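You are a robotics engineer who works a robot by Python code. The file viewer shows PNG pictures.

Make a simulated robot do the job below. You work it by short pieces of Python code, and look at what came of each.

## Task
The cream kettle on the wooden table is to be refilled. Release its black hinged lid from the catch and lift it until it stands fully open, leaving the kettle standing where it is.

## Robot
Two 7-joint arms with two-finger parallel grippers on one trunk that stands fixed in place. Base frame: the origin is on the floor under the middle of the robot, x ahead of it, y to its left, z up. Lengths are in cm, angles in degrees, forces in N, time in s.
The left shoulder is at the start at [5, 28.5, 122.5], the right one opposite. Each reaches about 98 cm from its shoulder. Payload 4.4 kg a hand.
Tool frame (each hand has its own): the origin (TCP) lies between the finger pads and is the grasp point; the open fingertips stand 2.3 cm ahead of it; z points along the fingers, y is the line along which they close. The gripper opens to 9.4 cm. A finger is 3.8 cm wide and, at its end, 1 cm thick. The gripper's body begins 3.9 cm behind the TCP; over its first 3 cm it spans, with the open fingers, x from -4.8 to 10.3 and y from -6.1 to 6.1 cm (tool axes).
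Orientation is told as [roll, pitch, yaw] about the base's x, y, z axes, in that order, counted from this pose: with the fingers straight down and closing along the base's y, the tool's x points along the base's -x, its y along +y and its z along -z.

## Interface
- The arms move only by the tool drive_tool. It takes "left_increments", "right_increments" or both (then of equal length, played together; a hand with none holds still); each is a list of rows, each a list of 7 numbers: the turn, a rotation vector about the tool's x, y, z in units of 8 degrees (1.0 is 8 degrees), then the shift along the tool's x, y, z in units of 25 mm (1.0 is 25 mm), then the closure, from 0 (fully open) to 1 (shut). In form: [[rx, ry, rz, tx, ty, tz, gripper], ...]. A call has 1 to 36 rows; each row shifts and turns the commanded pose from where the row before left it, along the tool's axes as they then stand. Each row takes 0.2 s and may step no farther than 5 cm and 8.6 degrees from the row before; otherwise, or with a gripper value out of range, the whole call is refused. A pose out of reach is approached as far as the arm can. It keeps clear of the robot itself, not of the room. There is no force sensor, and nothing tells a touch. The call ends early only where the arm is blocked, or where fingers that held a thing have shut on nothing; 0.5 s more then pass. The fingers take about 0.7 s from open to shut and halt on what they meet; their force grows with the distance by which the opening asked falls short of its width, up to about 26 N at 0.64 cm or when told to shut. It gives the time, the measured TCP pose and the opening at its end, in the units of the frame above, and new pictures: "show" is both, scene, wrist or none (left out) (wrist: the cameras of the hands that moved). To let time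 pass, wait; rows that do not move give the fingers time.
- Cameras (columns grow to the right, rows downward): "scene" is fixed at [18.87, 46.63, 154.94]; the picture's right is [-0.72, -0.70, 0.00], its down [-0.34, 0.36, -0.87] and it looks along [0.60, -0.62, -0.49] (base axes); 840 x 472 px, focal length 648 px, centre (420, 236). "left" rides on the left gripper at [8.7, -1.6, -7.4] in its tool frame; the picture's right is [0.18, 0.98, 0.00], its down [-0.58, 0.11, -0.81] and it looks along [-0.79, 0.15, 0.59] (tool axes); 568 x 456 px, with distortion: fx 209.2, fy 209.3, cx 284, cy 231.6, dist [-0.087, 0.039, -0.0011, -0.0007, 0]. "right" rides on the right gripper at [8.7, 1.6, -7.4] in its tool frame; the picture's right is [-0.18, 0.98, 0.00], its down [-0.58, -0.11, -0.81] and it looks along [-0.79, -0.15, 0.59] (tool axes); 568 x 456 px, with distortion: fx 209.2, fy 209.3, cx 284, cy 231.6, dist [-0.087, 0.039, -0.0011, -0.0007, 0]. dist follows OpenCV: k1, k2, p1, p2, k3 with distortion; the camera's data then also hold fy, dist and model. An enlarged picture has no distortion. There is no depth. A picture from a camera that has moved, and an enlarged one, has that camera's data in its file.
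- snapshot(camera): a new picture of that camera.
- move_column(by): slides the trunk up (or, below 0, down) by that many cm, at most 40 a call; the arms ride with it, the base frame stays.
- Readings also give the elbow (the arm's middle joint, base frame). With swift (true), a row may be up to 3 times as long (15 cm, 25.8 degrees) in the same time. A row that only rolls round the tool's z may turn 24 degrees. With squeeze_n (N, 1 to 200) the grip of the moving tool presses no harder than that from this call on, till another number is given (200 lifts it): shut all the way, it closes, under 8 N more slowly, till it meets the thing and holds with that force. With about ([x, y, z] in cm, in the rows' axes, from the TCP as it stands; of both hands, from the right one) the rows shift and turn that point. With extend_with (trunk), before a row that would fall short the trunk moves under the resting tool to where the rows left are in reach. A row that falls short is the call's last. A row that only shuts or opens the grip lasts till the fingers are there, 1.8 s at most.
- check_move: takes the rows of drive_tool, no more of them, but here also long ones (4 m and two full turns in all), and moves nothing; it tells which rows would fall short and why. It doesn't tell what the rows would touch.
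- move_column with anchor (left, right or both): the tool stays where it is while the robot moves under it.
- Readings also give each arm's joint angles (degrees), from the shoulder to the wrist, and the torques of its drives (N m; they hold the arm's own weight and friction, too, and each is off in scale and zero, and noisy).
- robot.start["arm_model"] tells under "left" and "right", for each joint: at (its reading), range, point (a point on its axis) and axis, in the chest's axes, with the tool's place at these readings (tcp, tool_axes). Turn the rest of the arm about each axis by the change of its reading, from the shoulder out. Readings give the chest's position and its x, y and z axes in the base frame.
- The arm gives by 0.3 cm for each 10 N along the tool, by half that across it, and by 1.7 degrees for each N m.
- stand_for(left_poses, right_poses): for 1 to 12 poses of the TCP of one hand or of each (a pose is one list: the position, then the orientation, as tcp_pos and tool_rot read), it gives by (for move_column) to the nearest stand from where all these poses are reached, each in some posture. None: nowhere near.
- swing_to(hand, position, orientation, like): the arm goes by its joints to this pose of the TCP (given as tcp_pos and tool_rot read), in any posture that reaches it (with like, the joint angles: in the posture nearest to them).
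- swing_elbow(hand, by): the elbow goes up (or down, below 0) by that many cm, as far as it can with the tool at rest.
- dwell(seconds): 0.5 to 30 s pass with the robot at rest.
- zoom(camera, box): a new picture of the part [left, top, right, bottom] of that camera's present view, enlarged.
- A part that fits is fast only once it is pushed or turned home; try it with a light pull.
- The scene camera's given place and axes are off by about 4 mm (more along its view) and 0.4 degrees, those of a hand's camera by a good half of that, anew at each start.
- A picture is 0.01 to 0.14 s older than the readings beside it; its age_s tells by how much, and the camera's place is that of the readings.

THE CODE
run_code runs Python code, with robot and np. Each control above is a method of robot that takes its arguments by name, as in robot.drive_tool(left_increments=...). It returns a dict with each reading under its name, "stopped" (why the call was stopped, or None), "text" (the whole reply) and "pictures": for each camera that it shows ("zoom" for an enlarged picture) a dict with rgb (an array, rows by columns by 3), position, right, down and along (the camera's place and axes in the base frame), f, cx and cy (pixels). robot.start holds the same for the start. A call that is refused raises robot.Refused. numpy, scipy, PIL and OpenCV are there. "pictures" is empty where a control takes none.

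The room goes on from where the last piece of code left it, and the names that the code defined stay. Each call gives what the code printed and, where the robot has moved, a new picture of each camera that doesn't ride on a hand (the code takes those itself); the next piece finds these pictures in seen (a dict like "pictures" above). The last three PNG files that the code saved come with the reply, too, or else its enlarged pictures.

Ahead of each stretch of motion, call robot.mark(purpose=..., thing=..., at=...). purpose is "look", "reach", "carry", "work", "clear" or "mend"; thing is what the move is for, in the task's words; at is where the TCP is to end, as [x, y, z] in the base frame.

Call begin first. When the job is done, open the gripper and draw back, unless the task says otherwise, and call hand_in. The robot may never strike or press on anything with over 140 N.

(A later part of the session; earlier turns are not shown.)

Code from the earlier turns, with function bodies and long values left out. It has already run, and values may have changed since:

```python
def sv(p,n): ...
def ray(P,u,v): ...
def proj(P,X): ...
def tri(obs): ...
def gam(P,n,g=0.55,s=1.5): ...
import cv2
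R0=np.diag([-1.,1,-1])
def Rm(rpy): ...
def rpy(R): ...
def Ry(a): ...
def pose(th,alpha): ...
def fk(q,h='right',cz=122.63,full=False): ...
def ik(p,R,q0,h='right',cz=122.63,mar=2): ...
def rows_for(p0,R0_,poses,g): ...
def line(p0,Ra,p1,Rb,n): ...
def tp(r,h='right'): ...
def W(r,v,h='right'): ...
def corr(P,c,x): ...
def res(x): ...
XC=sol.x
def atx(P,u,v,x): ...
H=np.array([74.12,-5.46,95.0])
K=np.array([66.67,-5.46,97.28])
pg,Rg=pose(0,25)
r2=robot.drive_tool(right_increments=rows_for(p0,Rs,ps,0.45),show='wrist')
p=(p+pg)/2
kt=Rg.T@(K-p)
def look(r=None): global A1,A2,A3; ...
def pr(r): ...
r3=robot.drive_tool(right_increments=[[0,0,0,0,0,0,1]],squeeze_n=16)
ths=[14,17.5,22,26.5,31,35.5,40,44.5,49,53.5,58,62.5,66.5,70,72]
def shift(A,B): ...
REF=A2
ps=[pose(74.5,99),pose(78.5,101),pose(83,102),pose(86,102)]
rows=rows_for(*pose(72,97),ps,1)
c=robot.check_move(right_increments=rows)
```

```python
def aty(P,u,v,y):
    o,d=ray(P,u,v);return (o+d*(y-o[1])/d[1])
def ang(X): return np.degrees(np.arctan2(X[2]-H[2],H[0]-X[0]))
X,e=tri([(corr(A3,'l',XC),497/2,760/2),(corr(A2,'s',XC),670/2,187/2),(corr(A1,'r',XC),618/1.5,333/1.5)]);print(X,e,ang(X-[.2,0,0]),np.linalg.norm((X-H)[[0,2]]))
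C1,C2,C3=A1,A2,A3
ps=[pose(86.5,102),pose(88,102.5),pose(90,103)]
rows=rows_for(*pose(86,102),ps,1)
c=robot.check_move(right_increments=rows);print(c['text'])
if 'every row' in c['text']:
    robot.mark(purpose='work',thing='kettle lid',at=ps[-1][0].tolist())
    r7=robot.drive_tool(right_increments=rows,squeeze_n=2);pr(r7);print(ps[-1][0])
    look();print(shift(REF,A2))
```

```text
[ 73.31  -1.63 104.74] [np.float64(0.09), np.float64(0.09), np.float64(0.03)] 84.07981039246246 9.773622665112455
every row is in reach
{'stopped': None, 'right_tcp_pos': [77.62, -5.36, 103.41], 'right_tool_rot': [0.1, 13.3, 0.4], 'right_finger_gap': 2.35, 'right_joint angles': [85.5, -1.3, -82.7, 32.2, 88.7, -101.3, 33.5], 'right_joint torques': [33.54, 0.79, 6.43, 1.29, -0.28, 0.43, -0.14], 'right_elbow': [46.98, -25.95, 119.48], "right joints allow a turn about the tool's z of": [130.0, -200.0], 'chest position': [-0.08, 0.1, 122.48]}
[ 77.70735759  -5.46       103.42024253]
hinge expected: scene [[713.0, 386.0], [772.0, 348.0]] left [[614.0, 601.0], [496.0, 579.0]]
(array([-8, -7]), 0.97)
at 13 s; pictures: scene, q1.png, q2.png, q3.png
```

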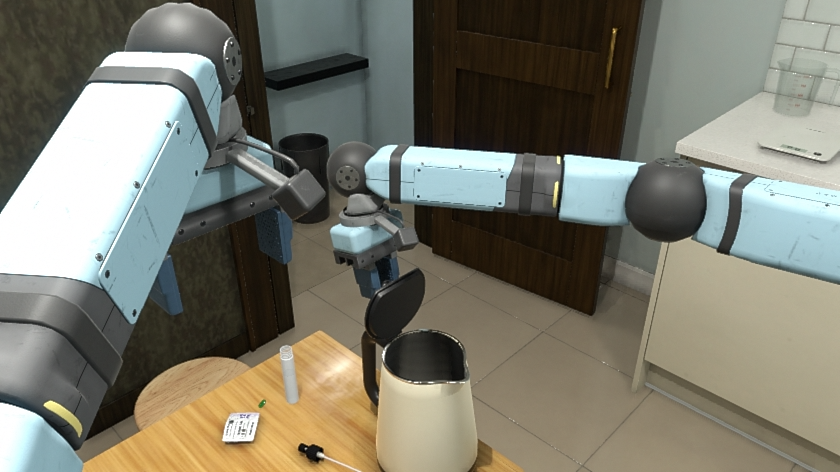

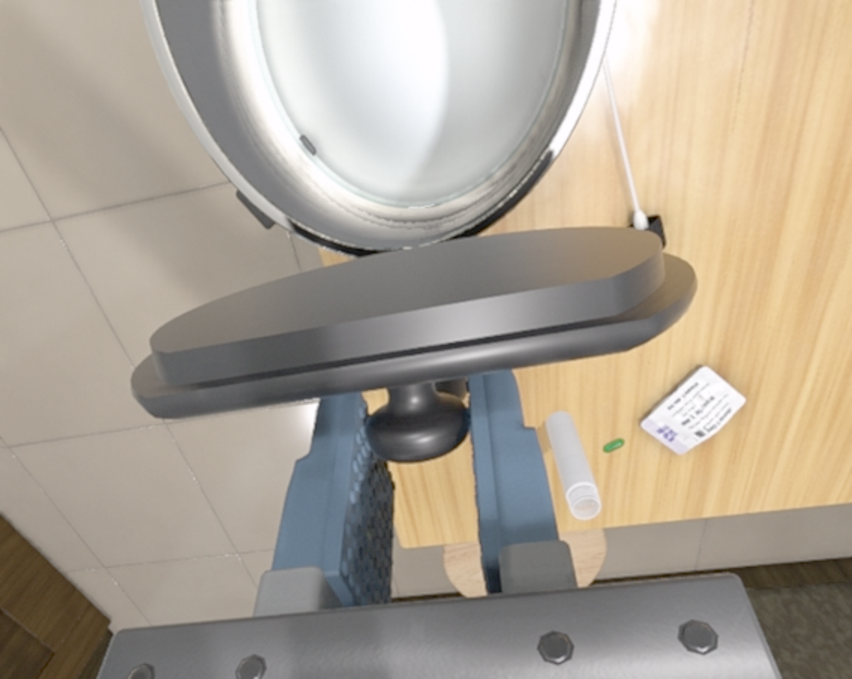

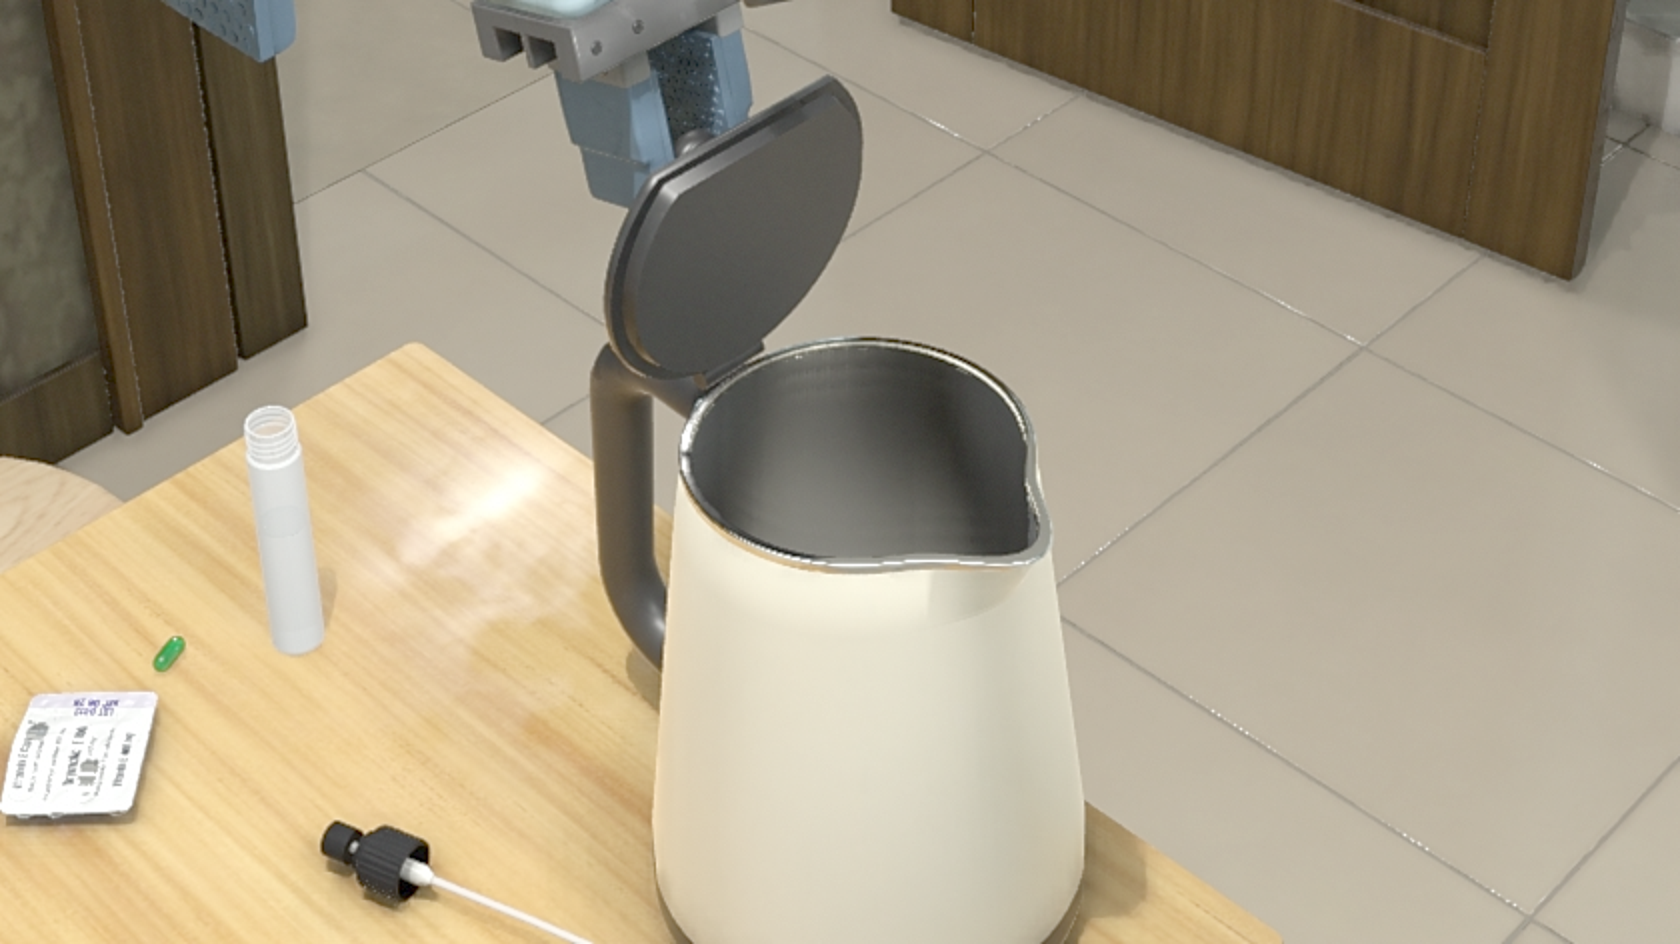

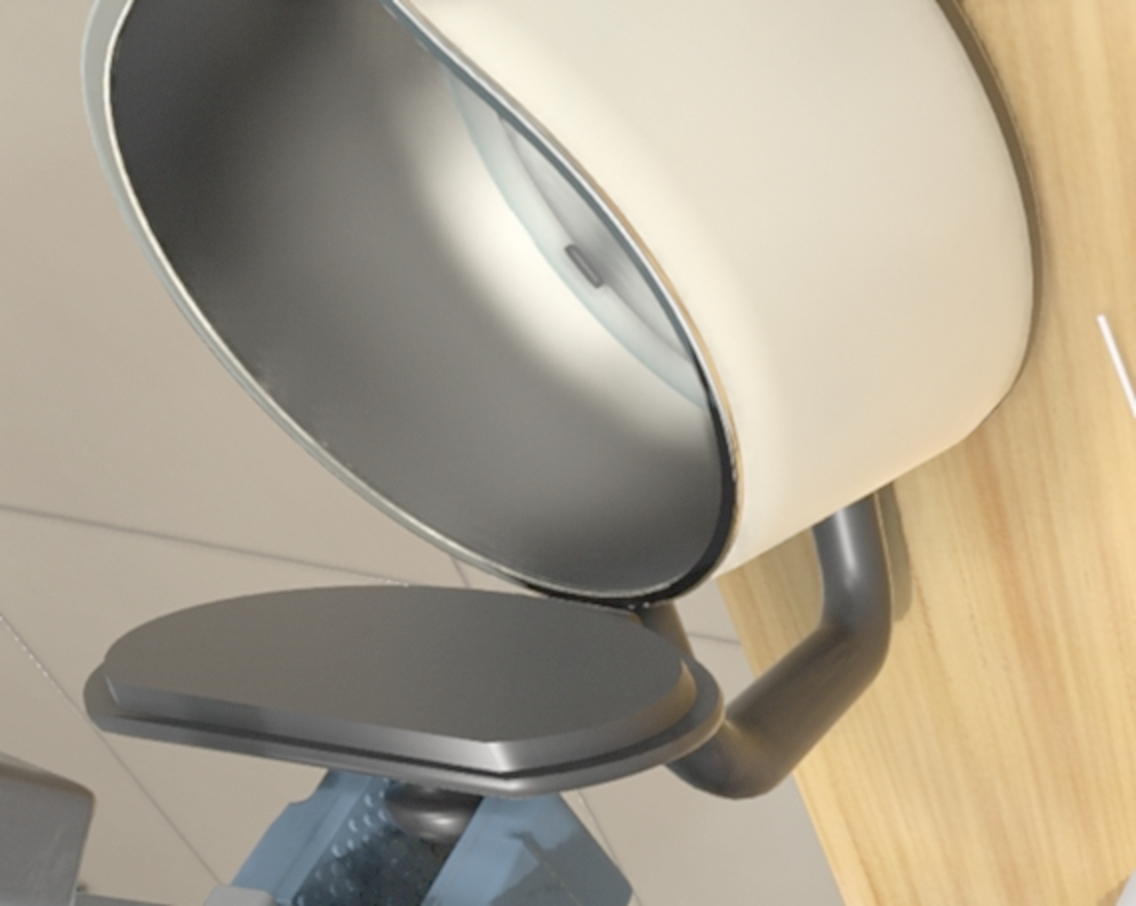

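```python
ps=[pose(89,103.5),pose(87,104.3),pose(85,105),pose(84,105.5),pose(83.4,106)]
rows=rows_for(*pose(90,103),ps,1)
c=robot.check_move(right_increments=rows);print(c['text'])
if 'every row' in c['text']:
    robot.mark(purpose='work',thing='kettle lid',at=ps[-1][0].tolist())
    r8=robot.drive_tool(right_increments=rows);pr(r8);print(ps[-1][0])
    look();print(shift(REF,A2))
```

```text
every row is in reach
{'stopped': None, 'right_tcp_pos': [76.81, -5.41, 103.47], 'right_tool_rot': [0.0, 15.7, 0.0], 'right_finger_gap': 2.38, 'right_joint angles': [85.1, -0.7, -82.0, 33.3, 89.5, -103.3, 34.7], 'right_joint torques': [34.37, -0.92, 6.99, 1.87, 0.1, -0.28, -0.17], 'right_elbow': [46.81, -25.84, 118.99], "right joints allow a turn about the tool's z of": [130.0, -200.0], 'chest position': [0.04, 0.0, 122.46]}
[ 76.88495261  -5.46       103.56317484]
hinge expected: scene [[713.0, 386.0], [772.0, 348.0]] left [[621.0, 598.0], [504.0, 576.0]]
(array([ 0, -2]), 0.98)
at 15 s; pictures: scene, q1.png, q2.png, q3.png
```

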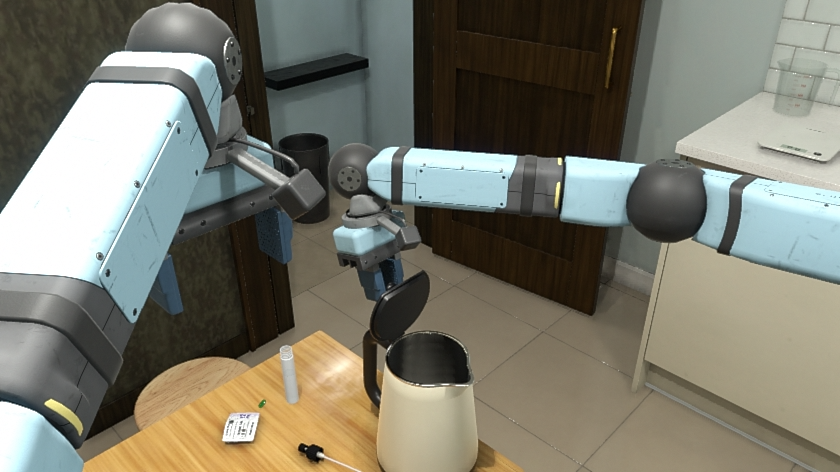

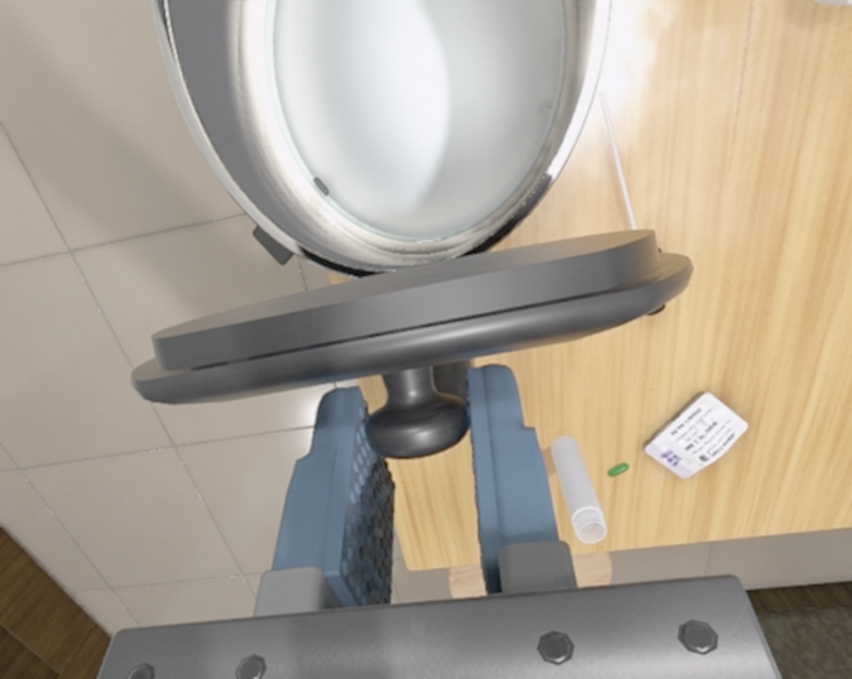

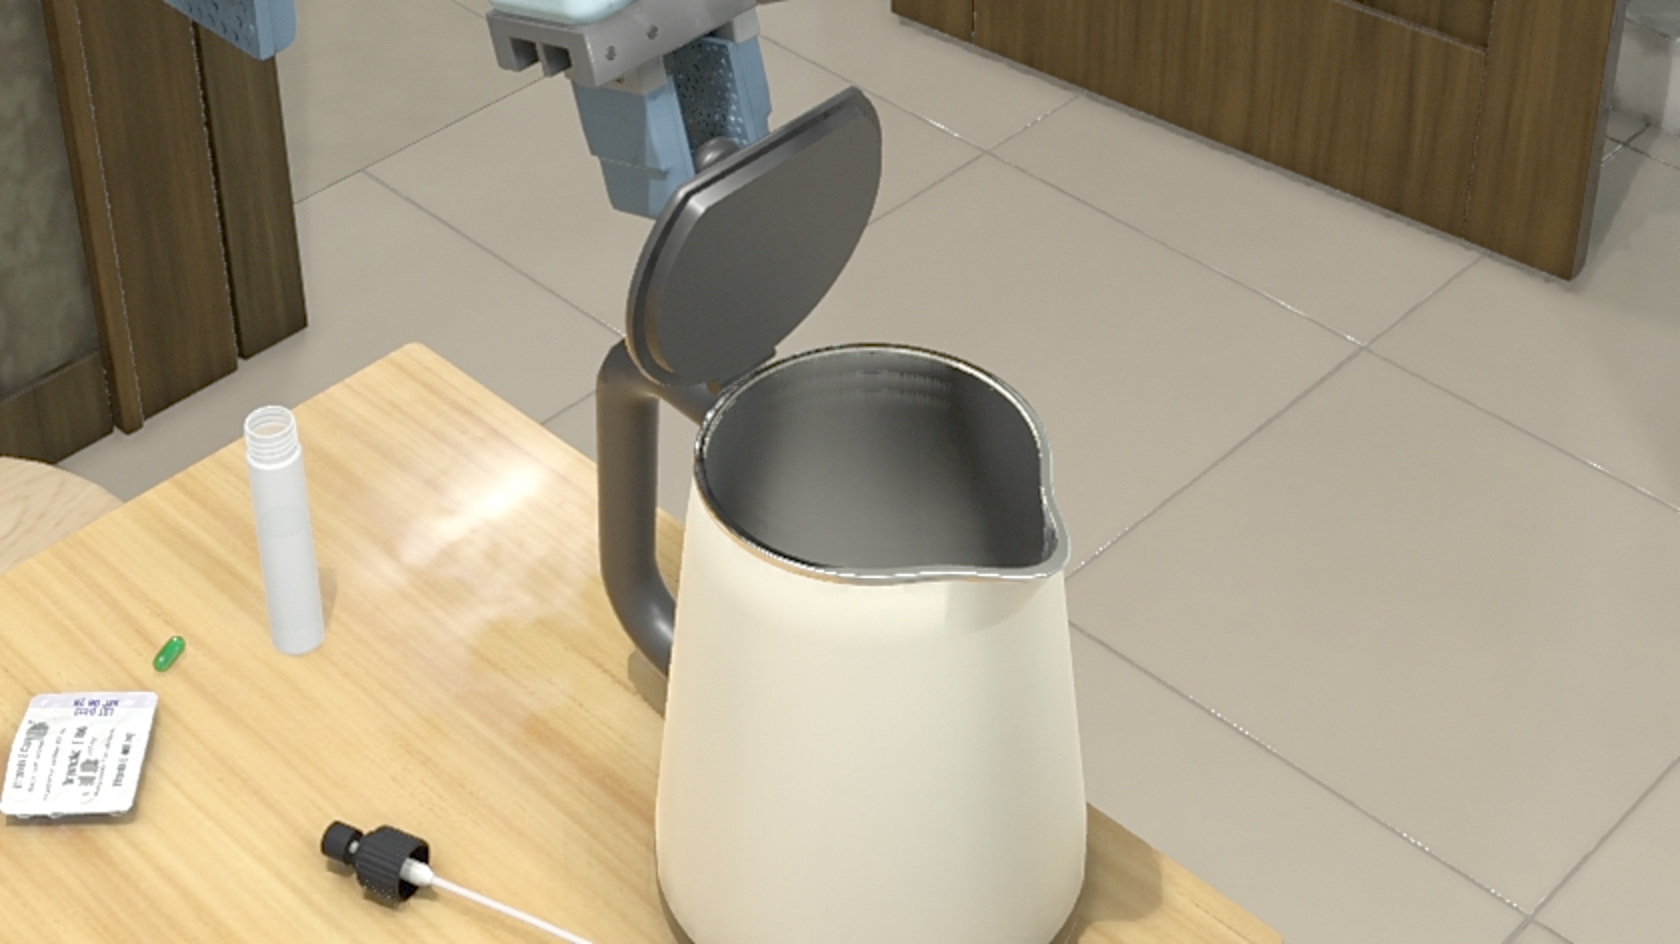

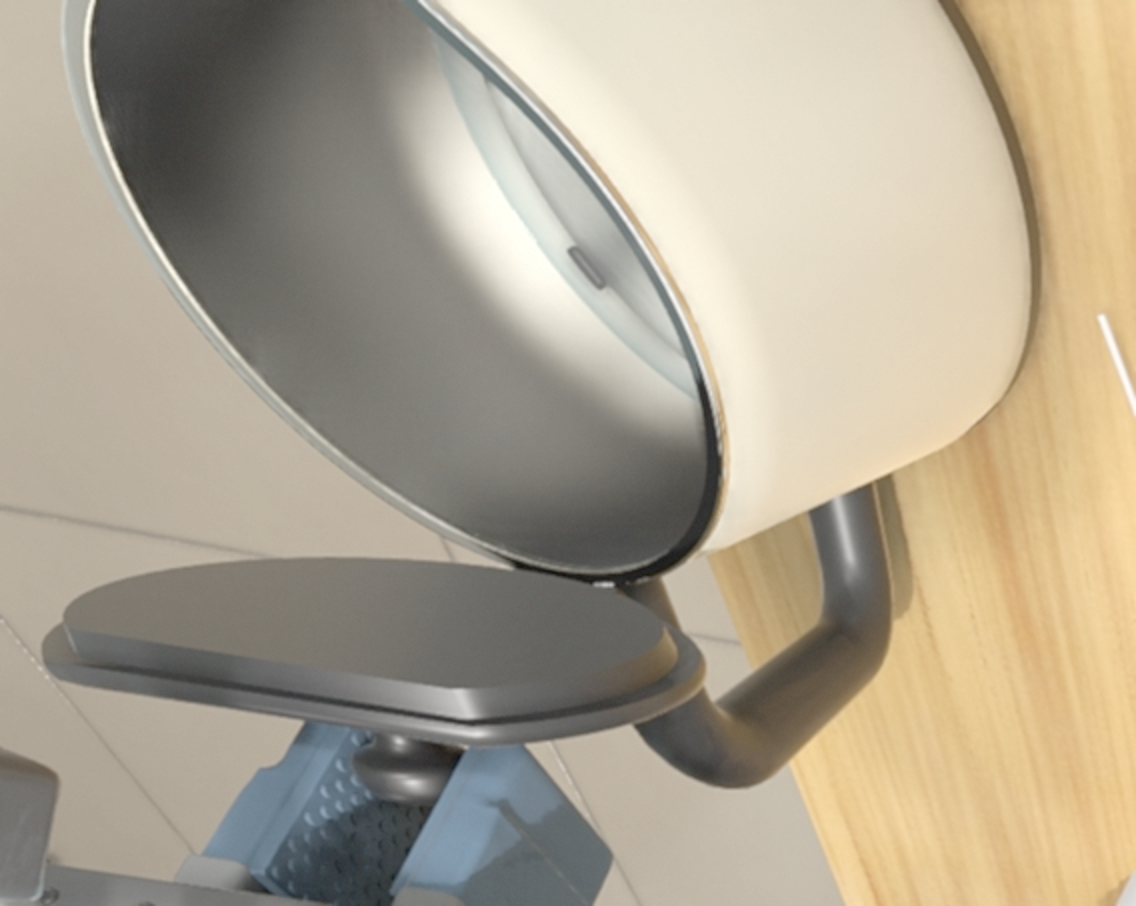

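```python
pa,Ra=pose(84.5,106)
def Ral(a): return Ry(a-90)@R0
ps=[(pa,Ra),(pa,Ra),(pa,Ra),
(pa+[0.1,0,1.0],Ral(105)),(pa+[0.2,0,3.2],Ral(101)),(pa+[0.1,0,6.2],Ral(95)),(pa+[-0.7,-0.5,9.3],Ral(89)),
(pa+[-2.6,-2.2,12],Ral(84)),(pa+[-5.3,-5,14],Ral(81)),(pa+[-8,-8,15.3],Ral(79)),(pa+[-10,-10.3,16],Ral(78)),(pa+[-10.8,-11.2,16.3],Ral(78))]
g=[1,1,0.5,0.3,0.1]+[0]*7
rows=rows_for(*pose(83.4,106),ps,g)
c=robot.check_move(right_increments=rows);print(c['text'])
if 'every row' in c['text']:
    robot.mark(purpose='clear',thing='kettle lid',at=ps[-1][0].tolist())
    r9=robot.drive_tool(right_increments=rows[:3]);pr(r9)
    if r9['right_finger_gap']>3:
        r9=robot.drive_tool(right_increments=rows[3:],squeeze_n=200);pr(r9)
    look();print(shift(REF,A2))
```

```text
every row is in reach
{'stopped': None, 'right_tcp_pos': [77.03, -5.49, 103.45], 'right_tool_rot': [0.1, 15.8, 0.0], 'right_finger_gap': 4.67, 'right_joint angles': [85.1, -1.1, -82.0, 32.4, 89.4, -103.3, 34.2], 'right_joint torques': [35.05, -0.97, 7.02, 2.13, 0.0, -0.22, -0.12], 'right_elbow': [46.77, -25.88, 119.01], "right joints allow a turn about the tool's z of": [140.0, -200.0], 'chest position': [0.04, 0.02, 122.47]}
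{'stopped': None, 'right_tcp_pos': [66.02, -16.76, 119.74], 'right_tool_rot': [0.1, -12.2, 0.1], 'right_finger_gap': 9.38, 'right_joint angles': [95.8, 32.6, -80.1, 91.2, 84.7, -96.3, 57.7], 'right_joint torques': [28.6, -0.95, 12.4, -0.49, -0.16, 0.06, -0.21], 'right_elbow': [40.99, -49.5, 126.73], "right joints allow a turn about the tool's z of": [110.0, -230.0], 'chest position': [0.02, 0.12, 122.6]}
hinge expected: scene [[713.0, 386.0], [772.0, 348.0]] left [[621.0, 598.0], [504.0, 577.0]]
(array([ 0, -2]), 0.98)
at 18 s; pictures: scene, q1.png, q2.png, q3.png
```

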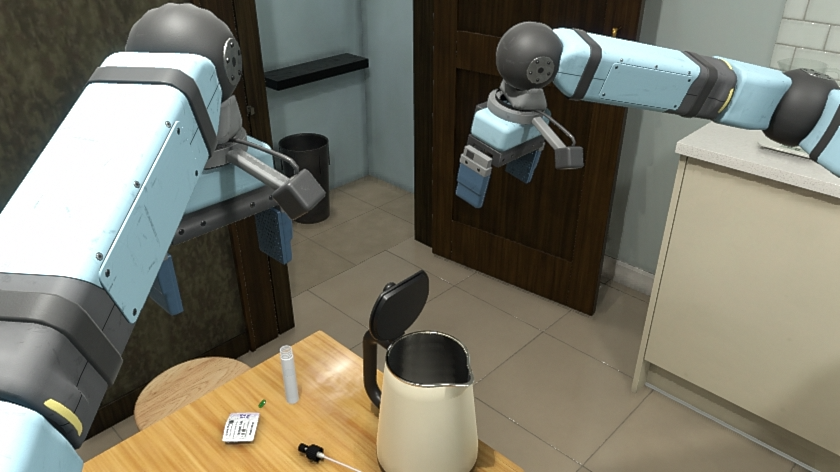

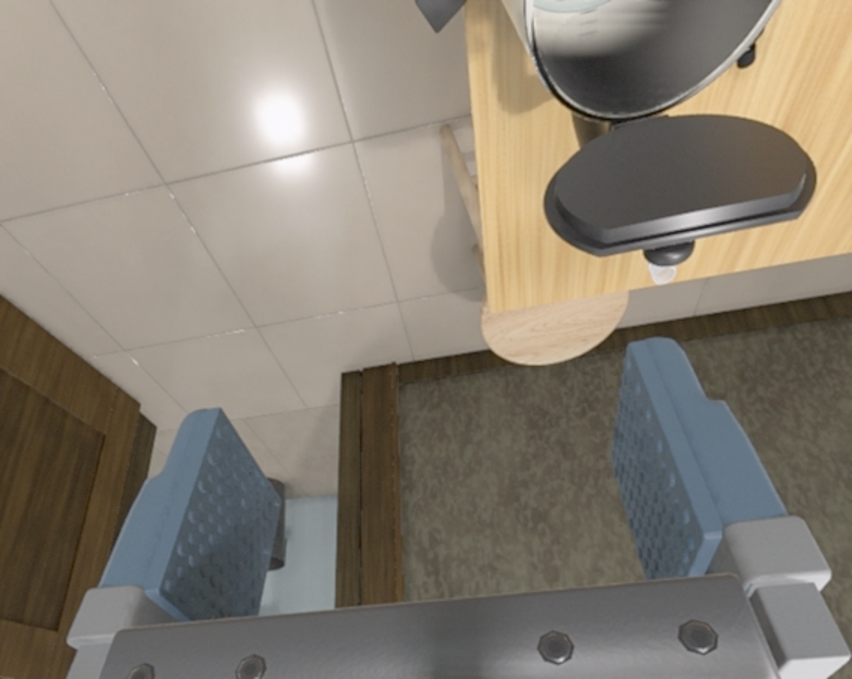

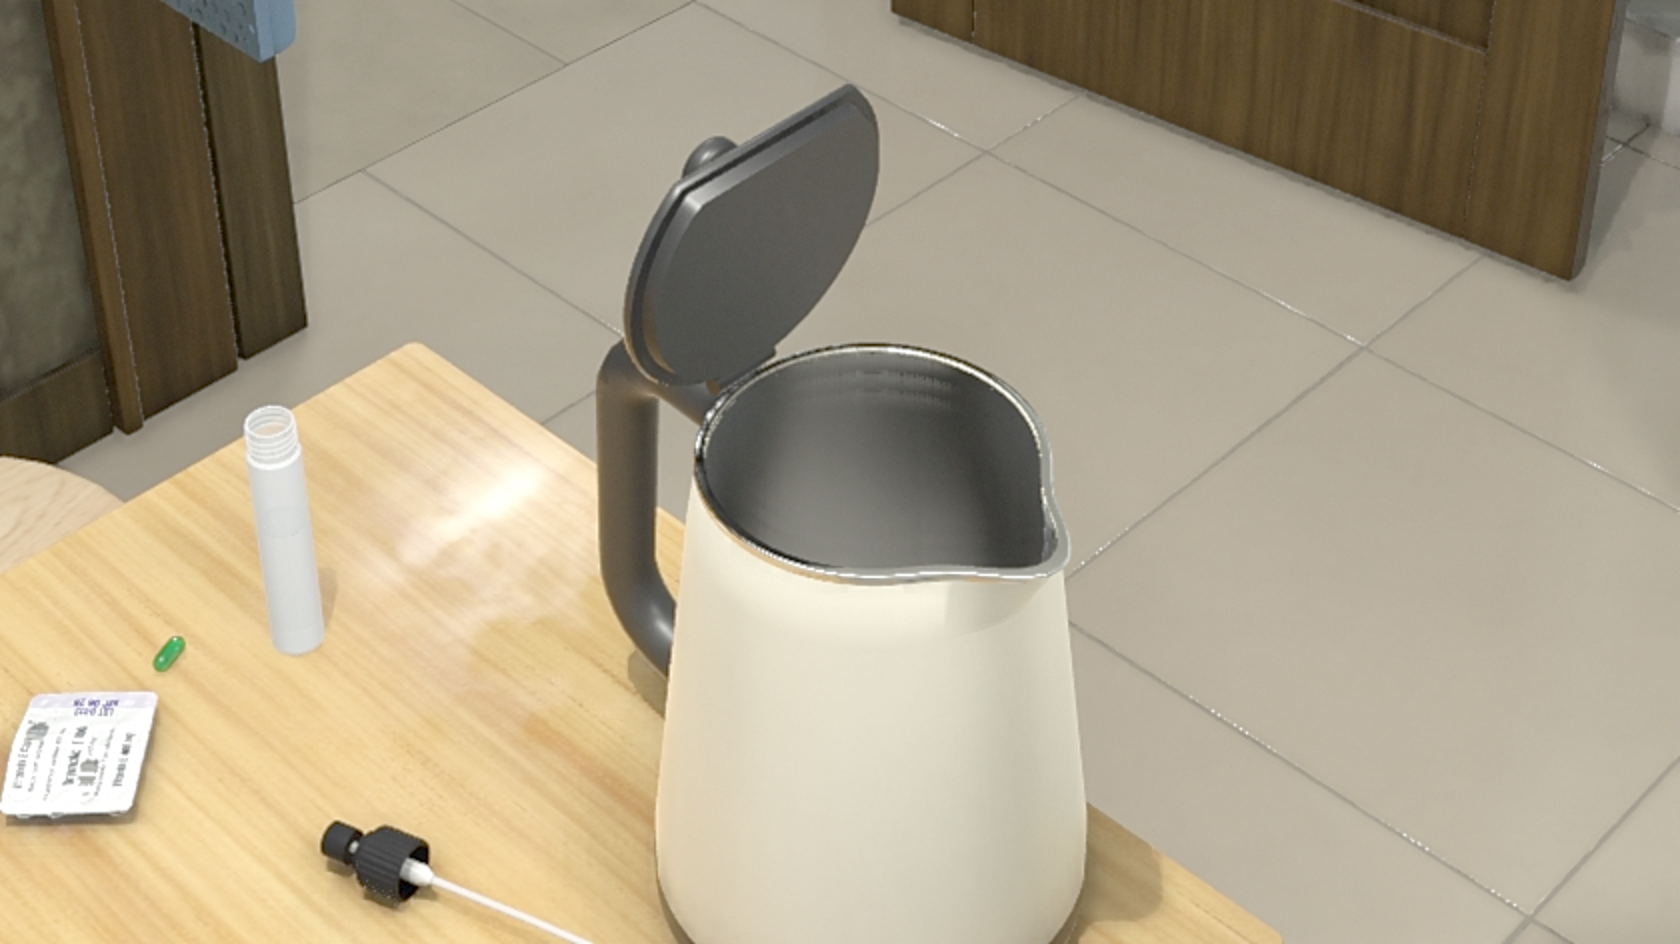

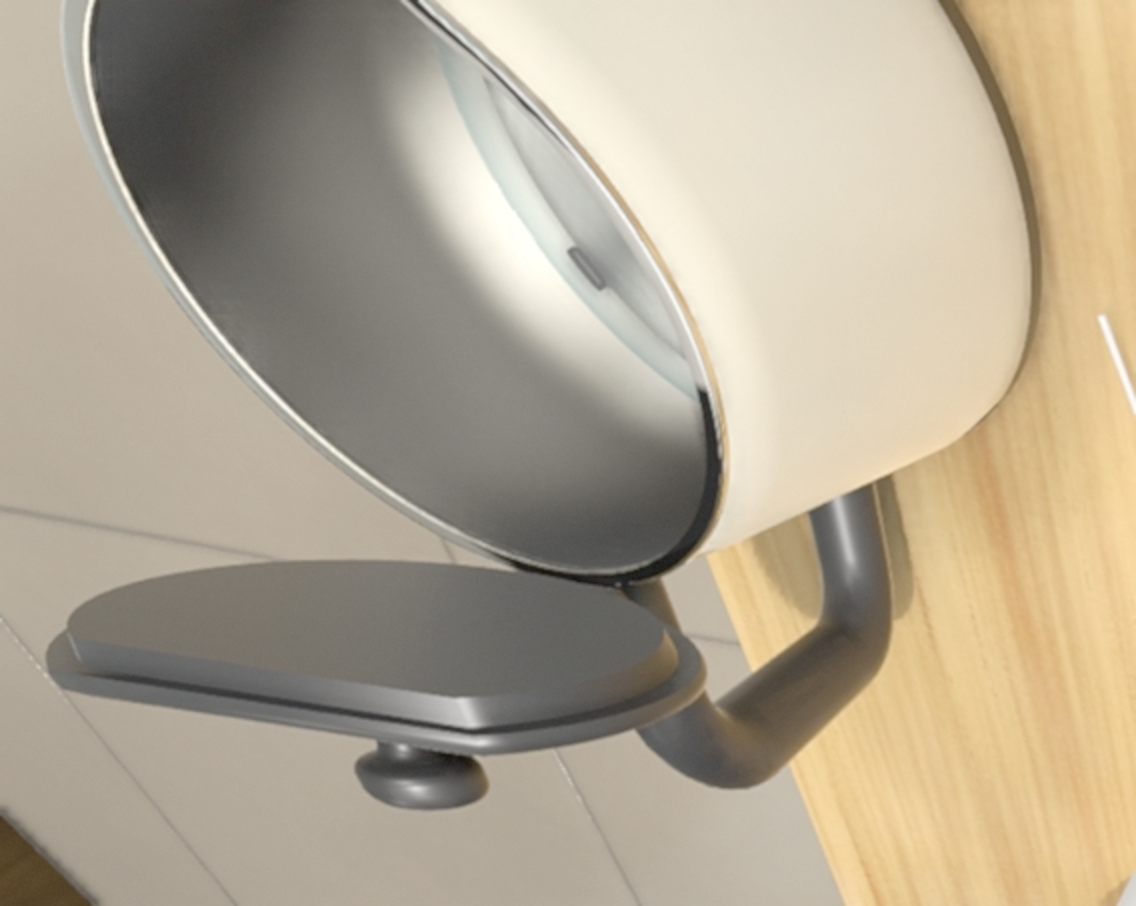

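```python
D3=A3
robot.dwell(seconds=3)
E=robot.zoom(camera='left',box=[0,0,190,140])['pictures']['zoom']; gam(E,'q3.png',s=2)
a=cv2.cvtColor(D3['rgb'],cv2.COLOR_RGB2GRAY);b=cv2.cvtColor(E['rgb'],cv2.COLOR_RGB2GRAY)
print(cv2.minMaxLoc(cv2.matchTemplate(b[310:430,130:310],a[330:410,150:290],cv2.TM_CCOEFF_NORMED)))
sv(robot.snapshot(camera='left')['pictures']['left'],'l.png')
sv(robot.snapshot(camera='right')['pictures']['right'],'r.png')
```

```text
(0.10483463853597641, 0.9977046847343445, (33, 0), (21, 20))
at 21 s; pictures: scene, q3.png, l.png, r.png
```

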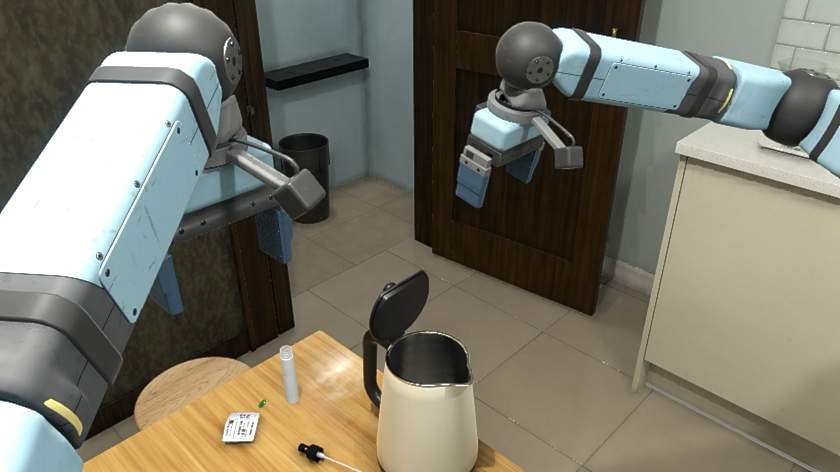

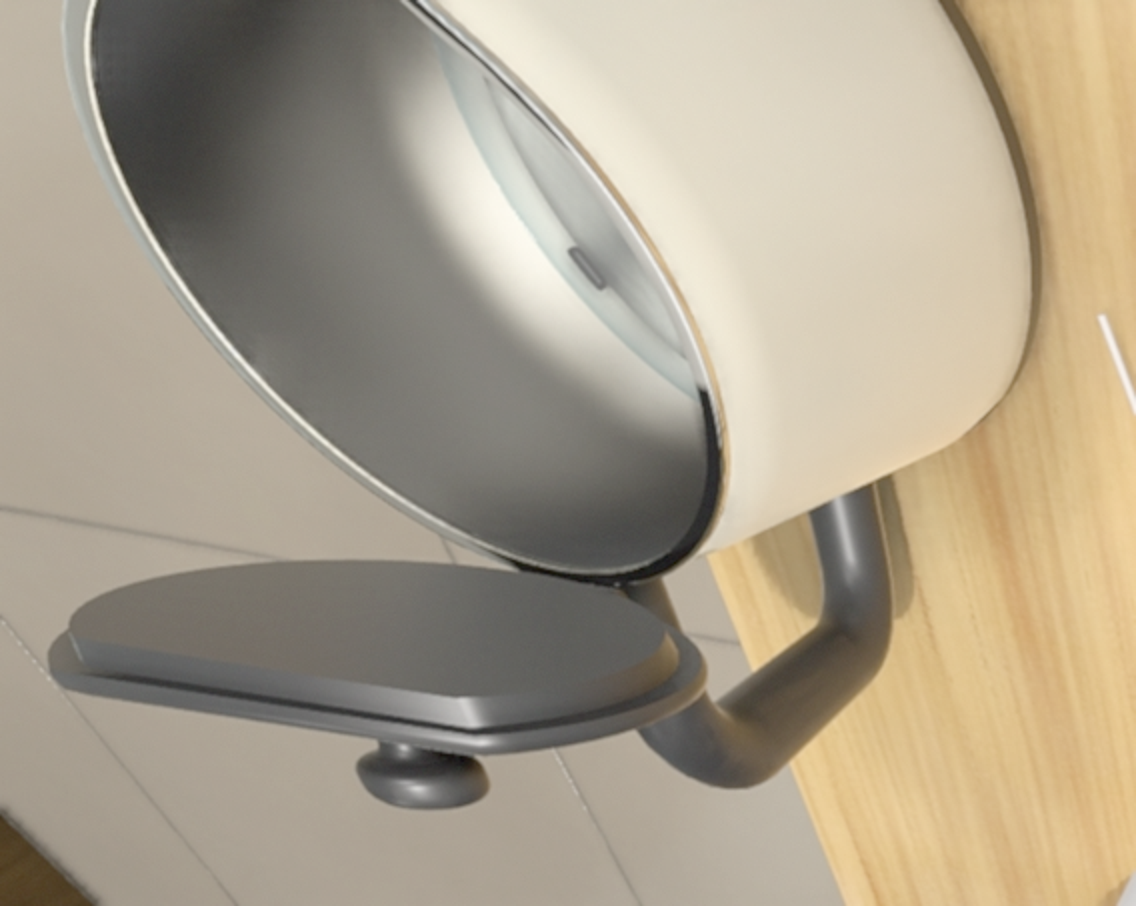

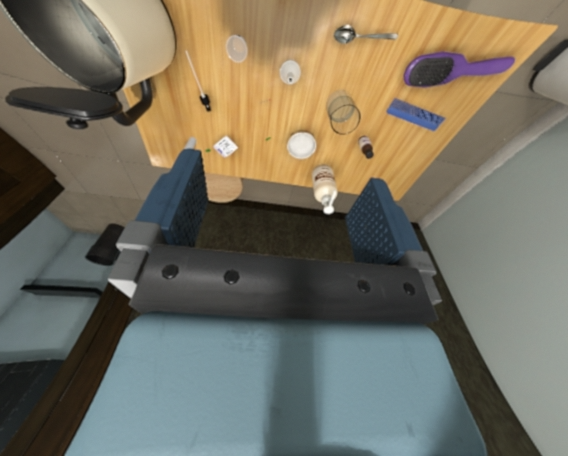

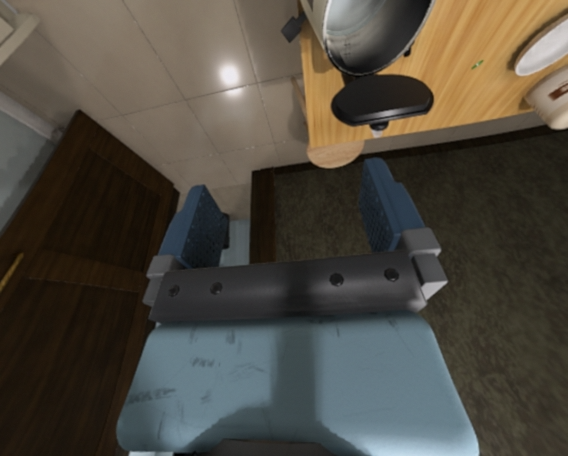

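Request:
hand_in()

```text
Handed in.
```

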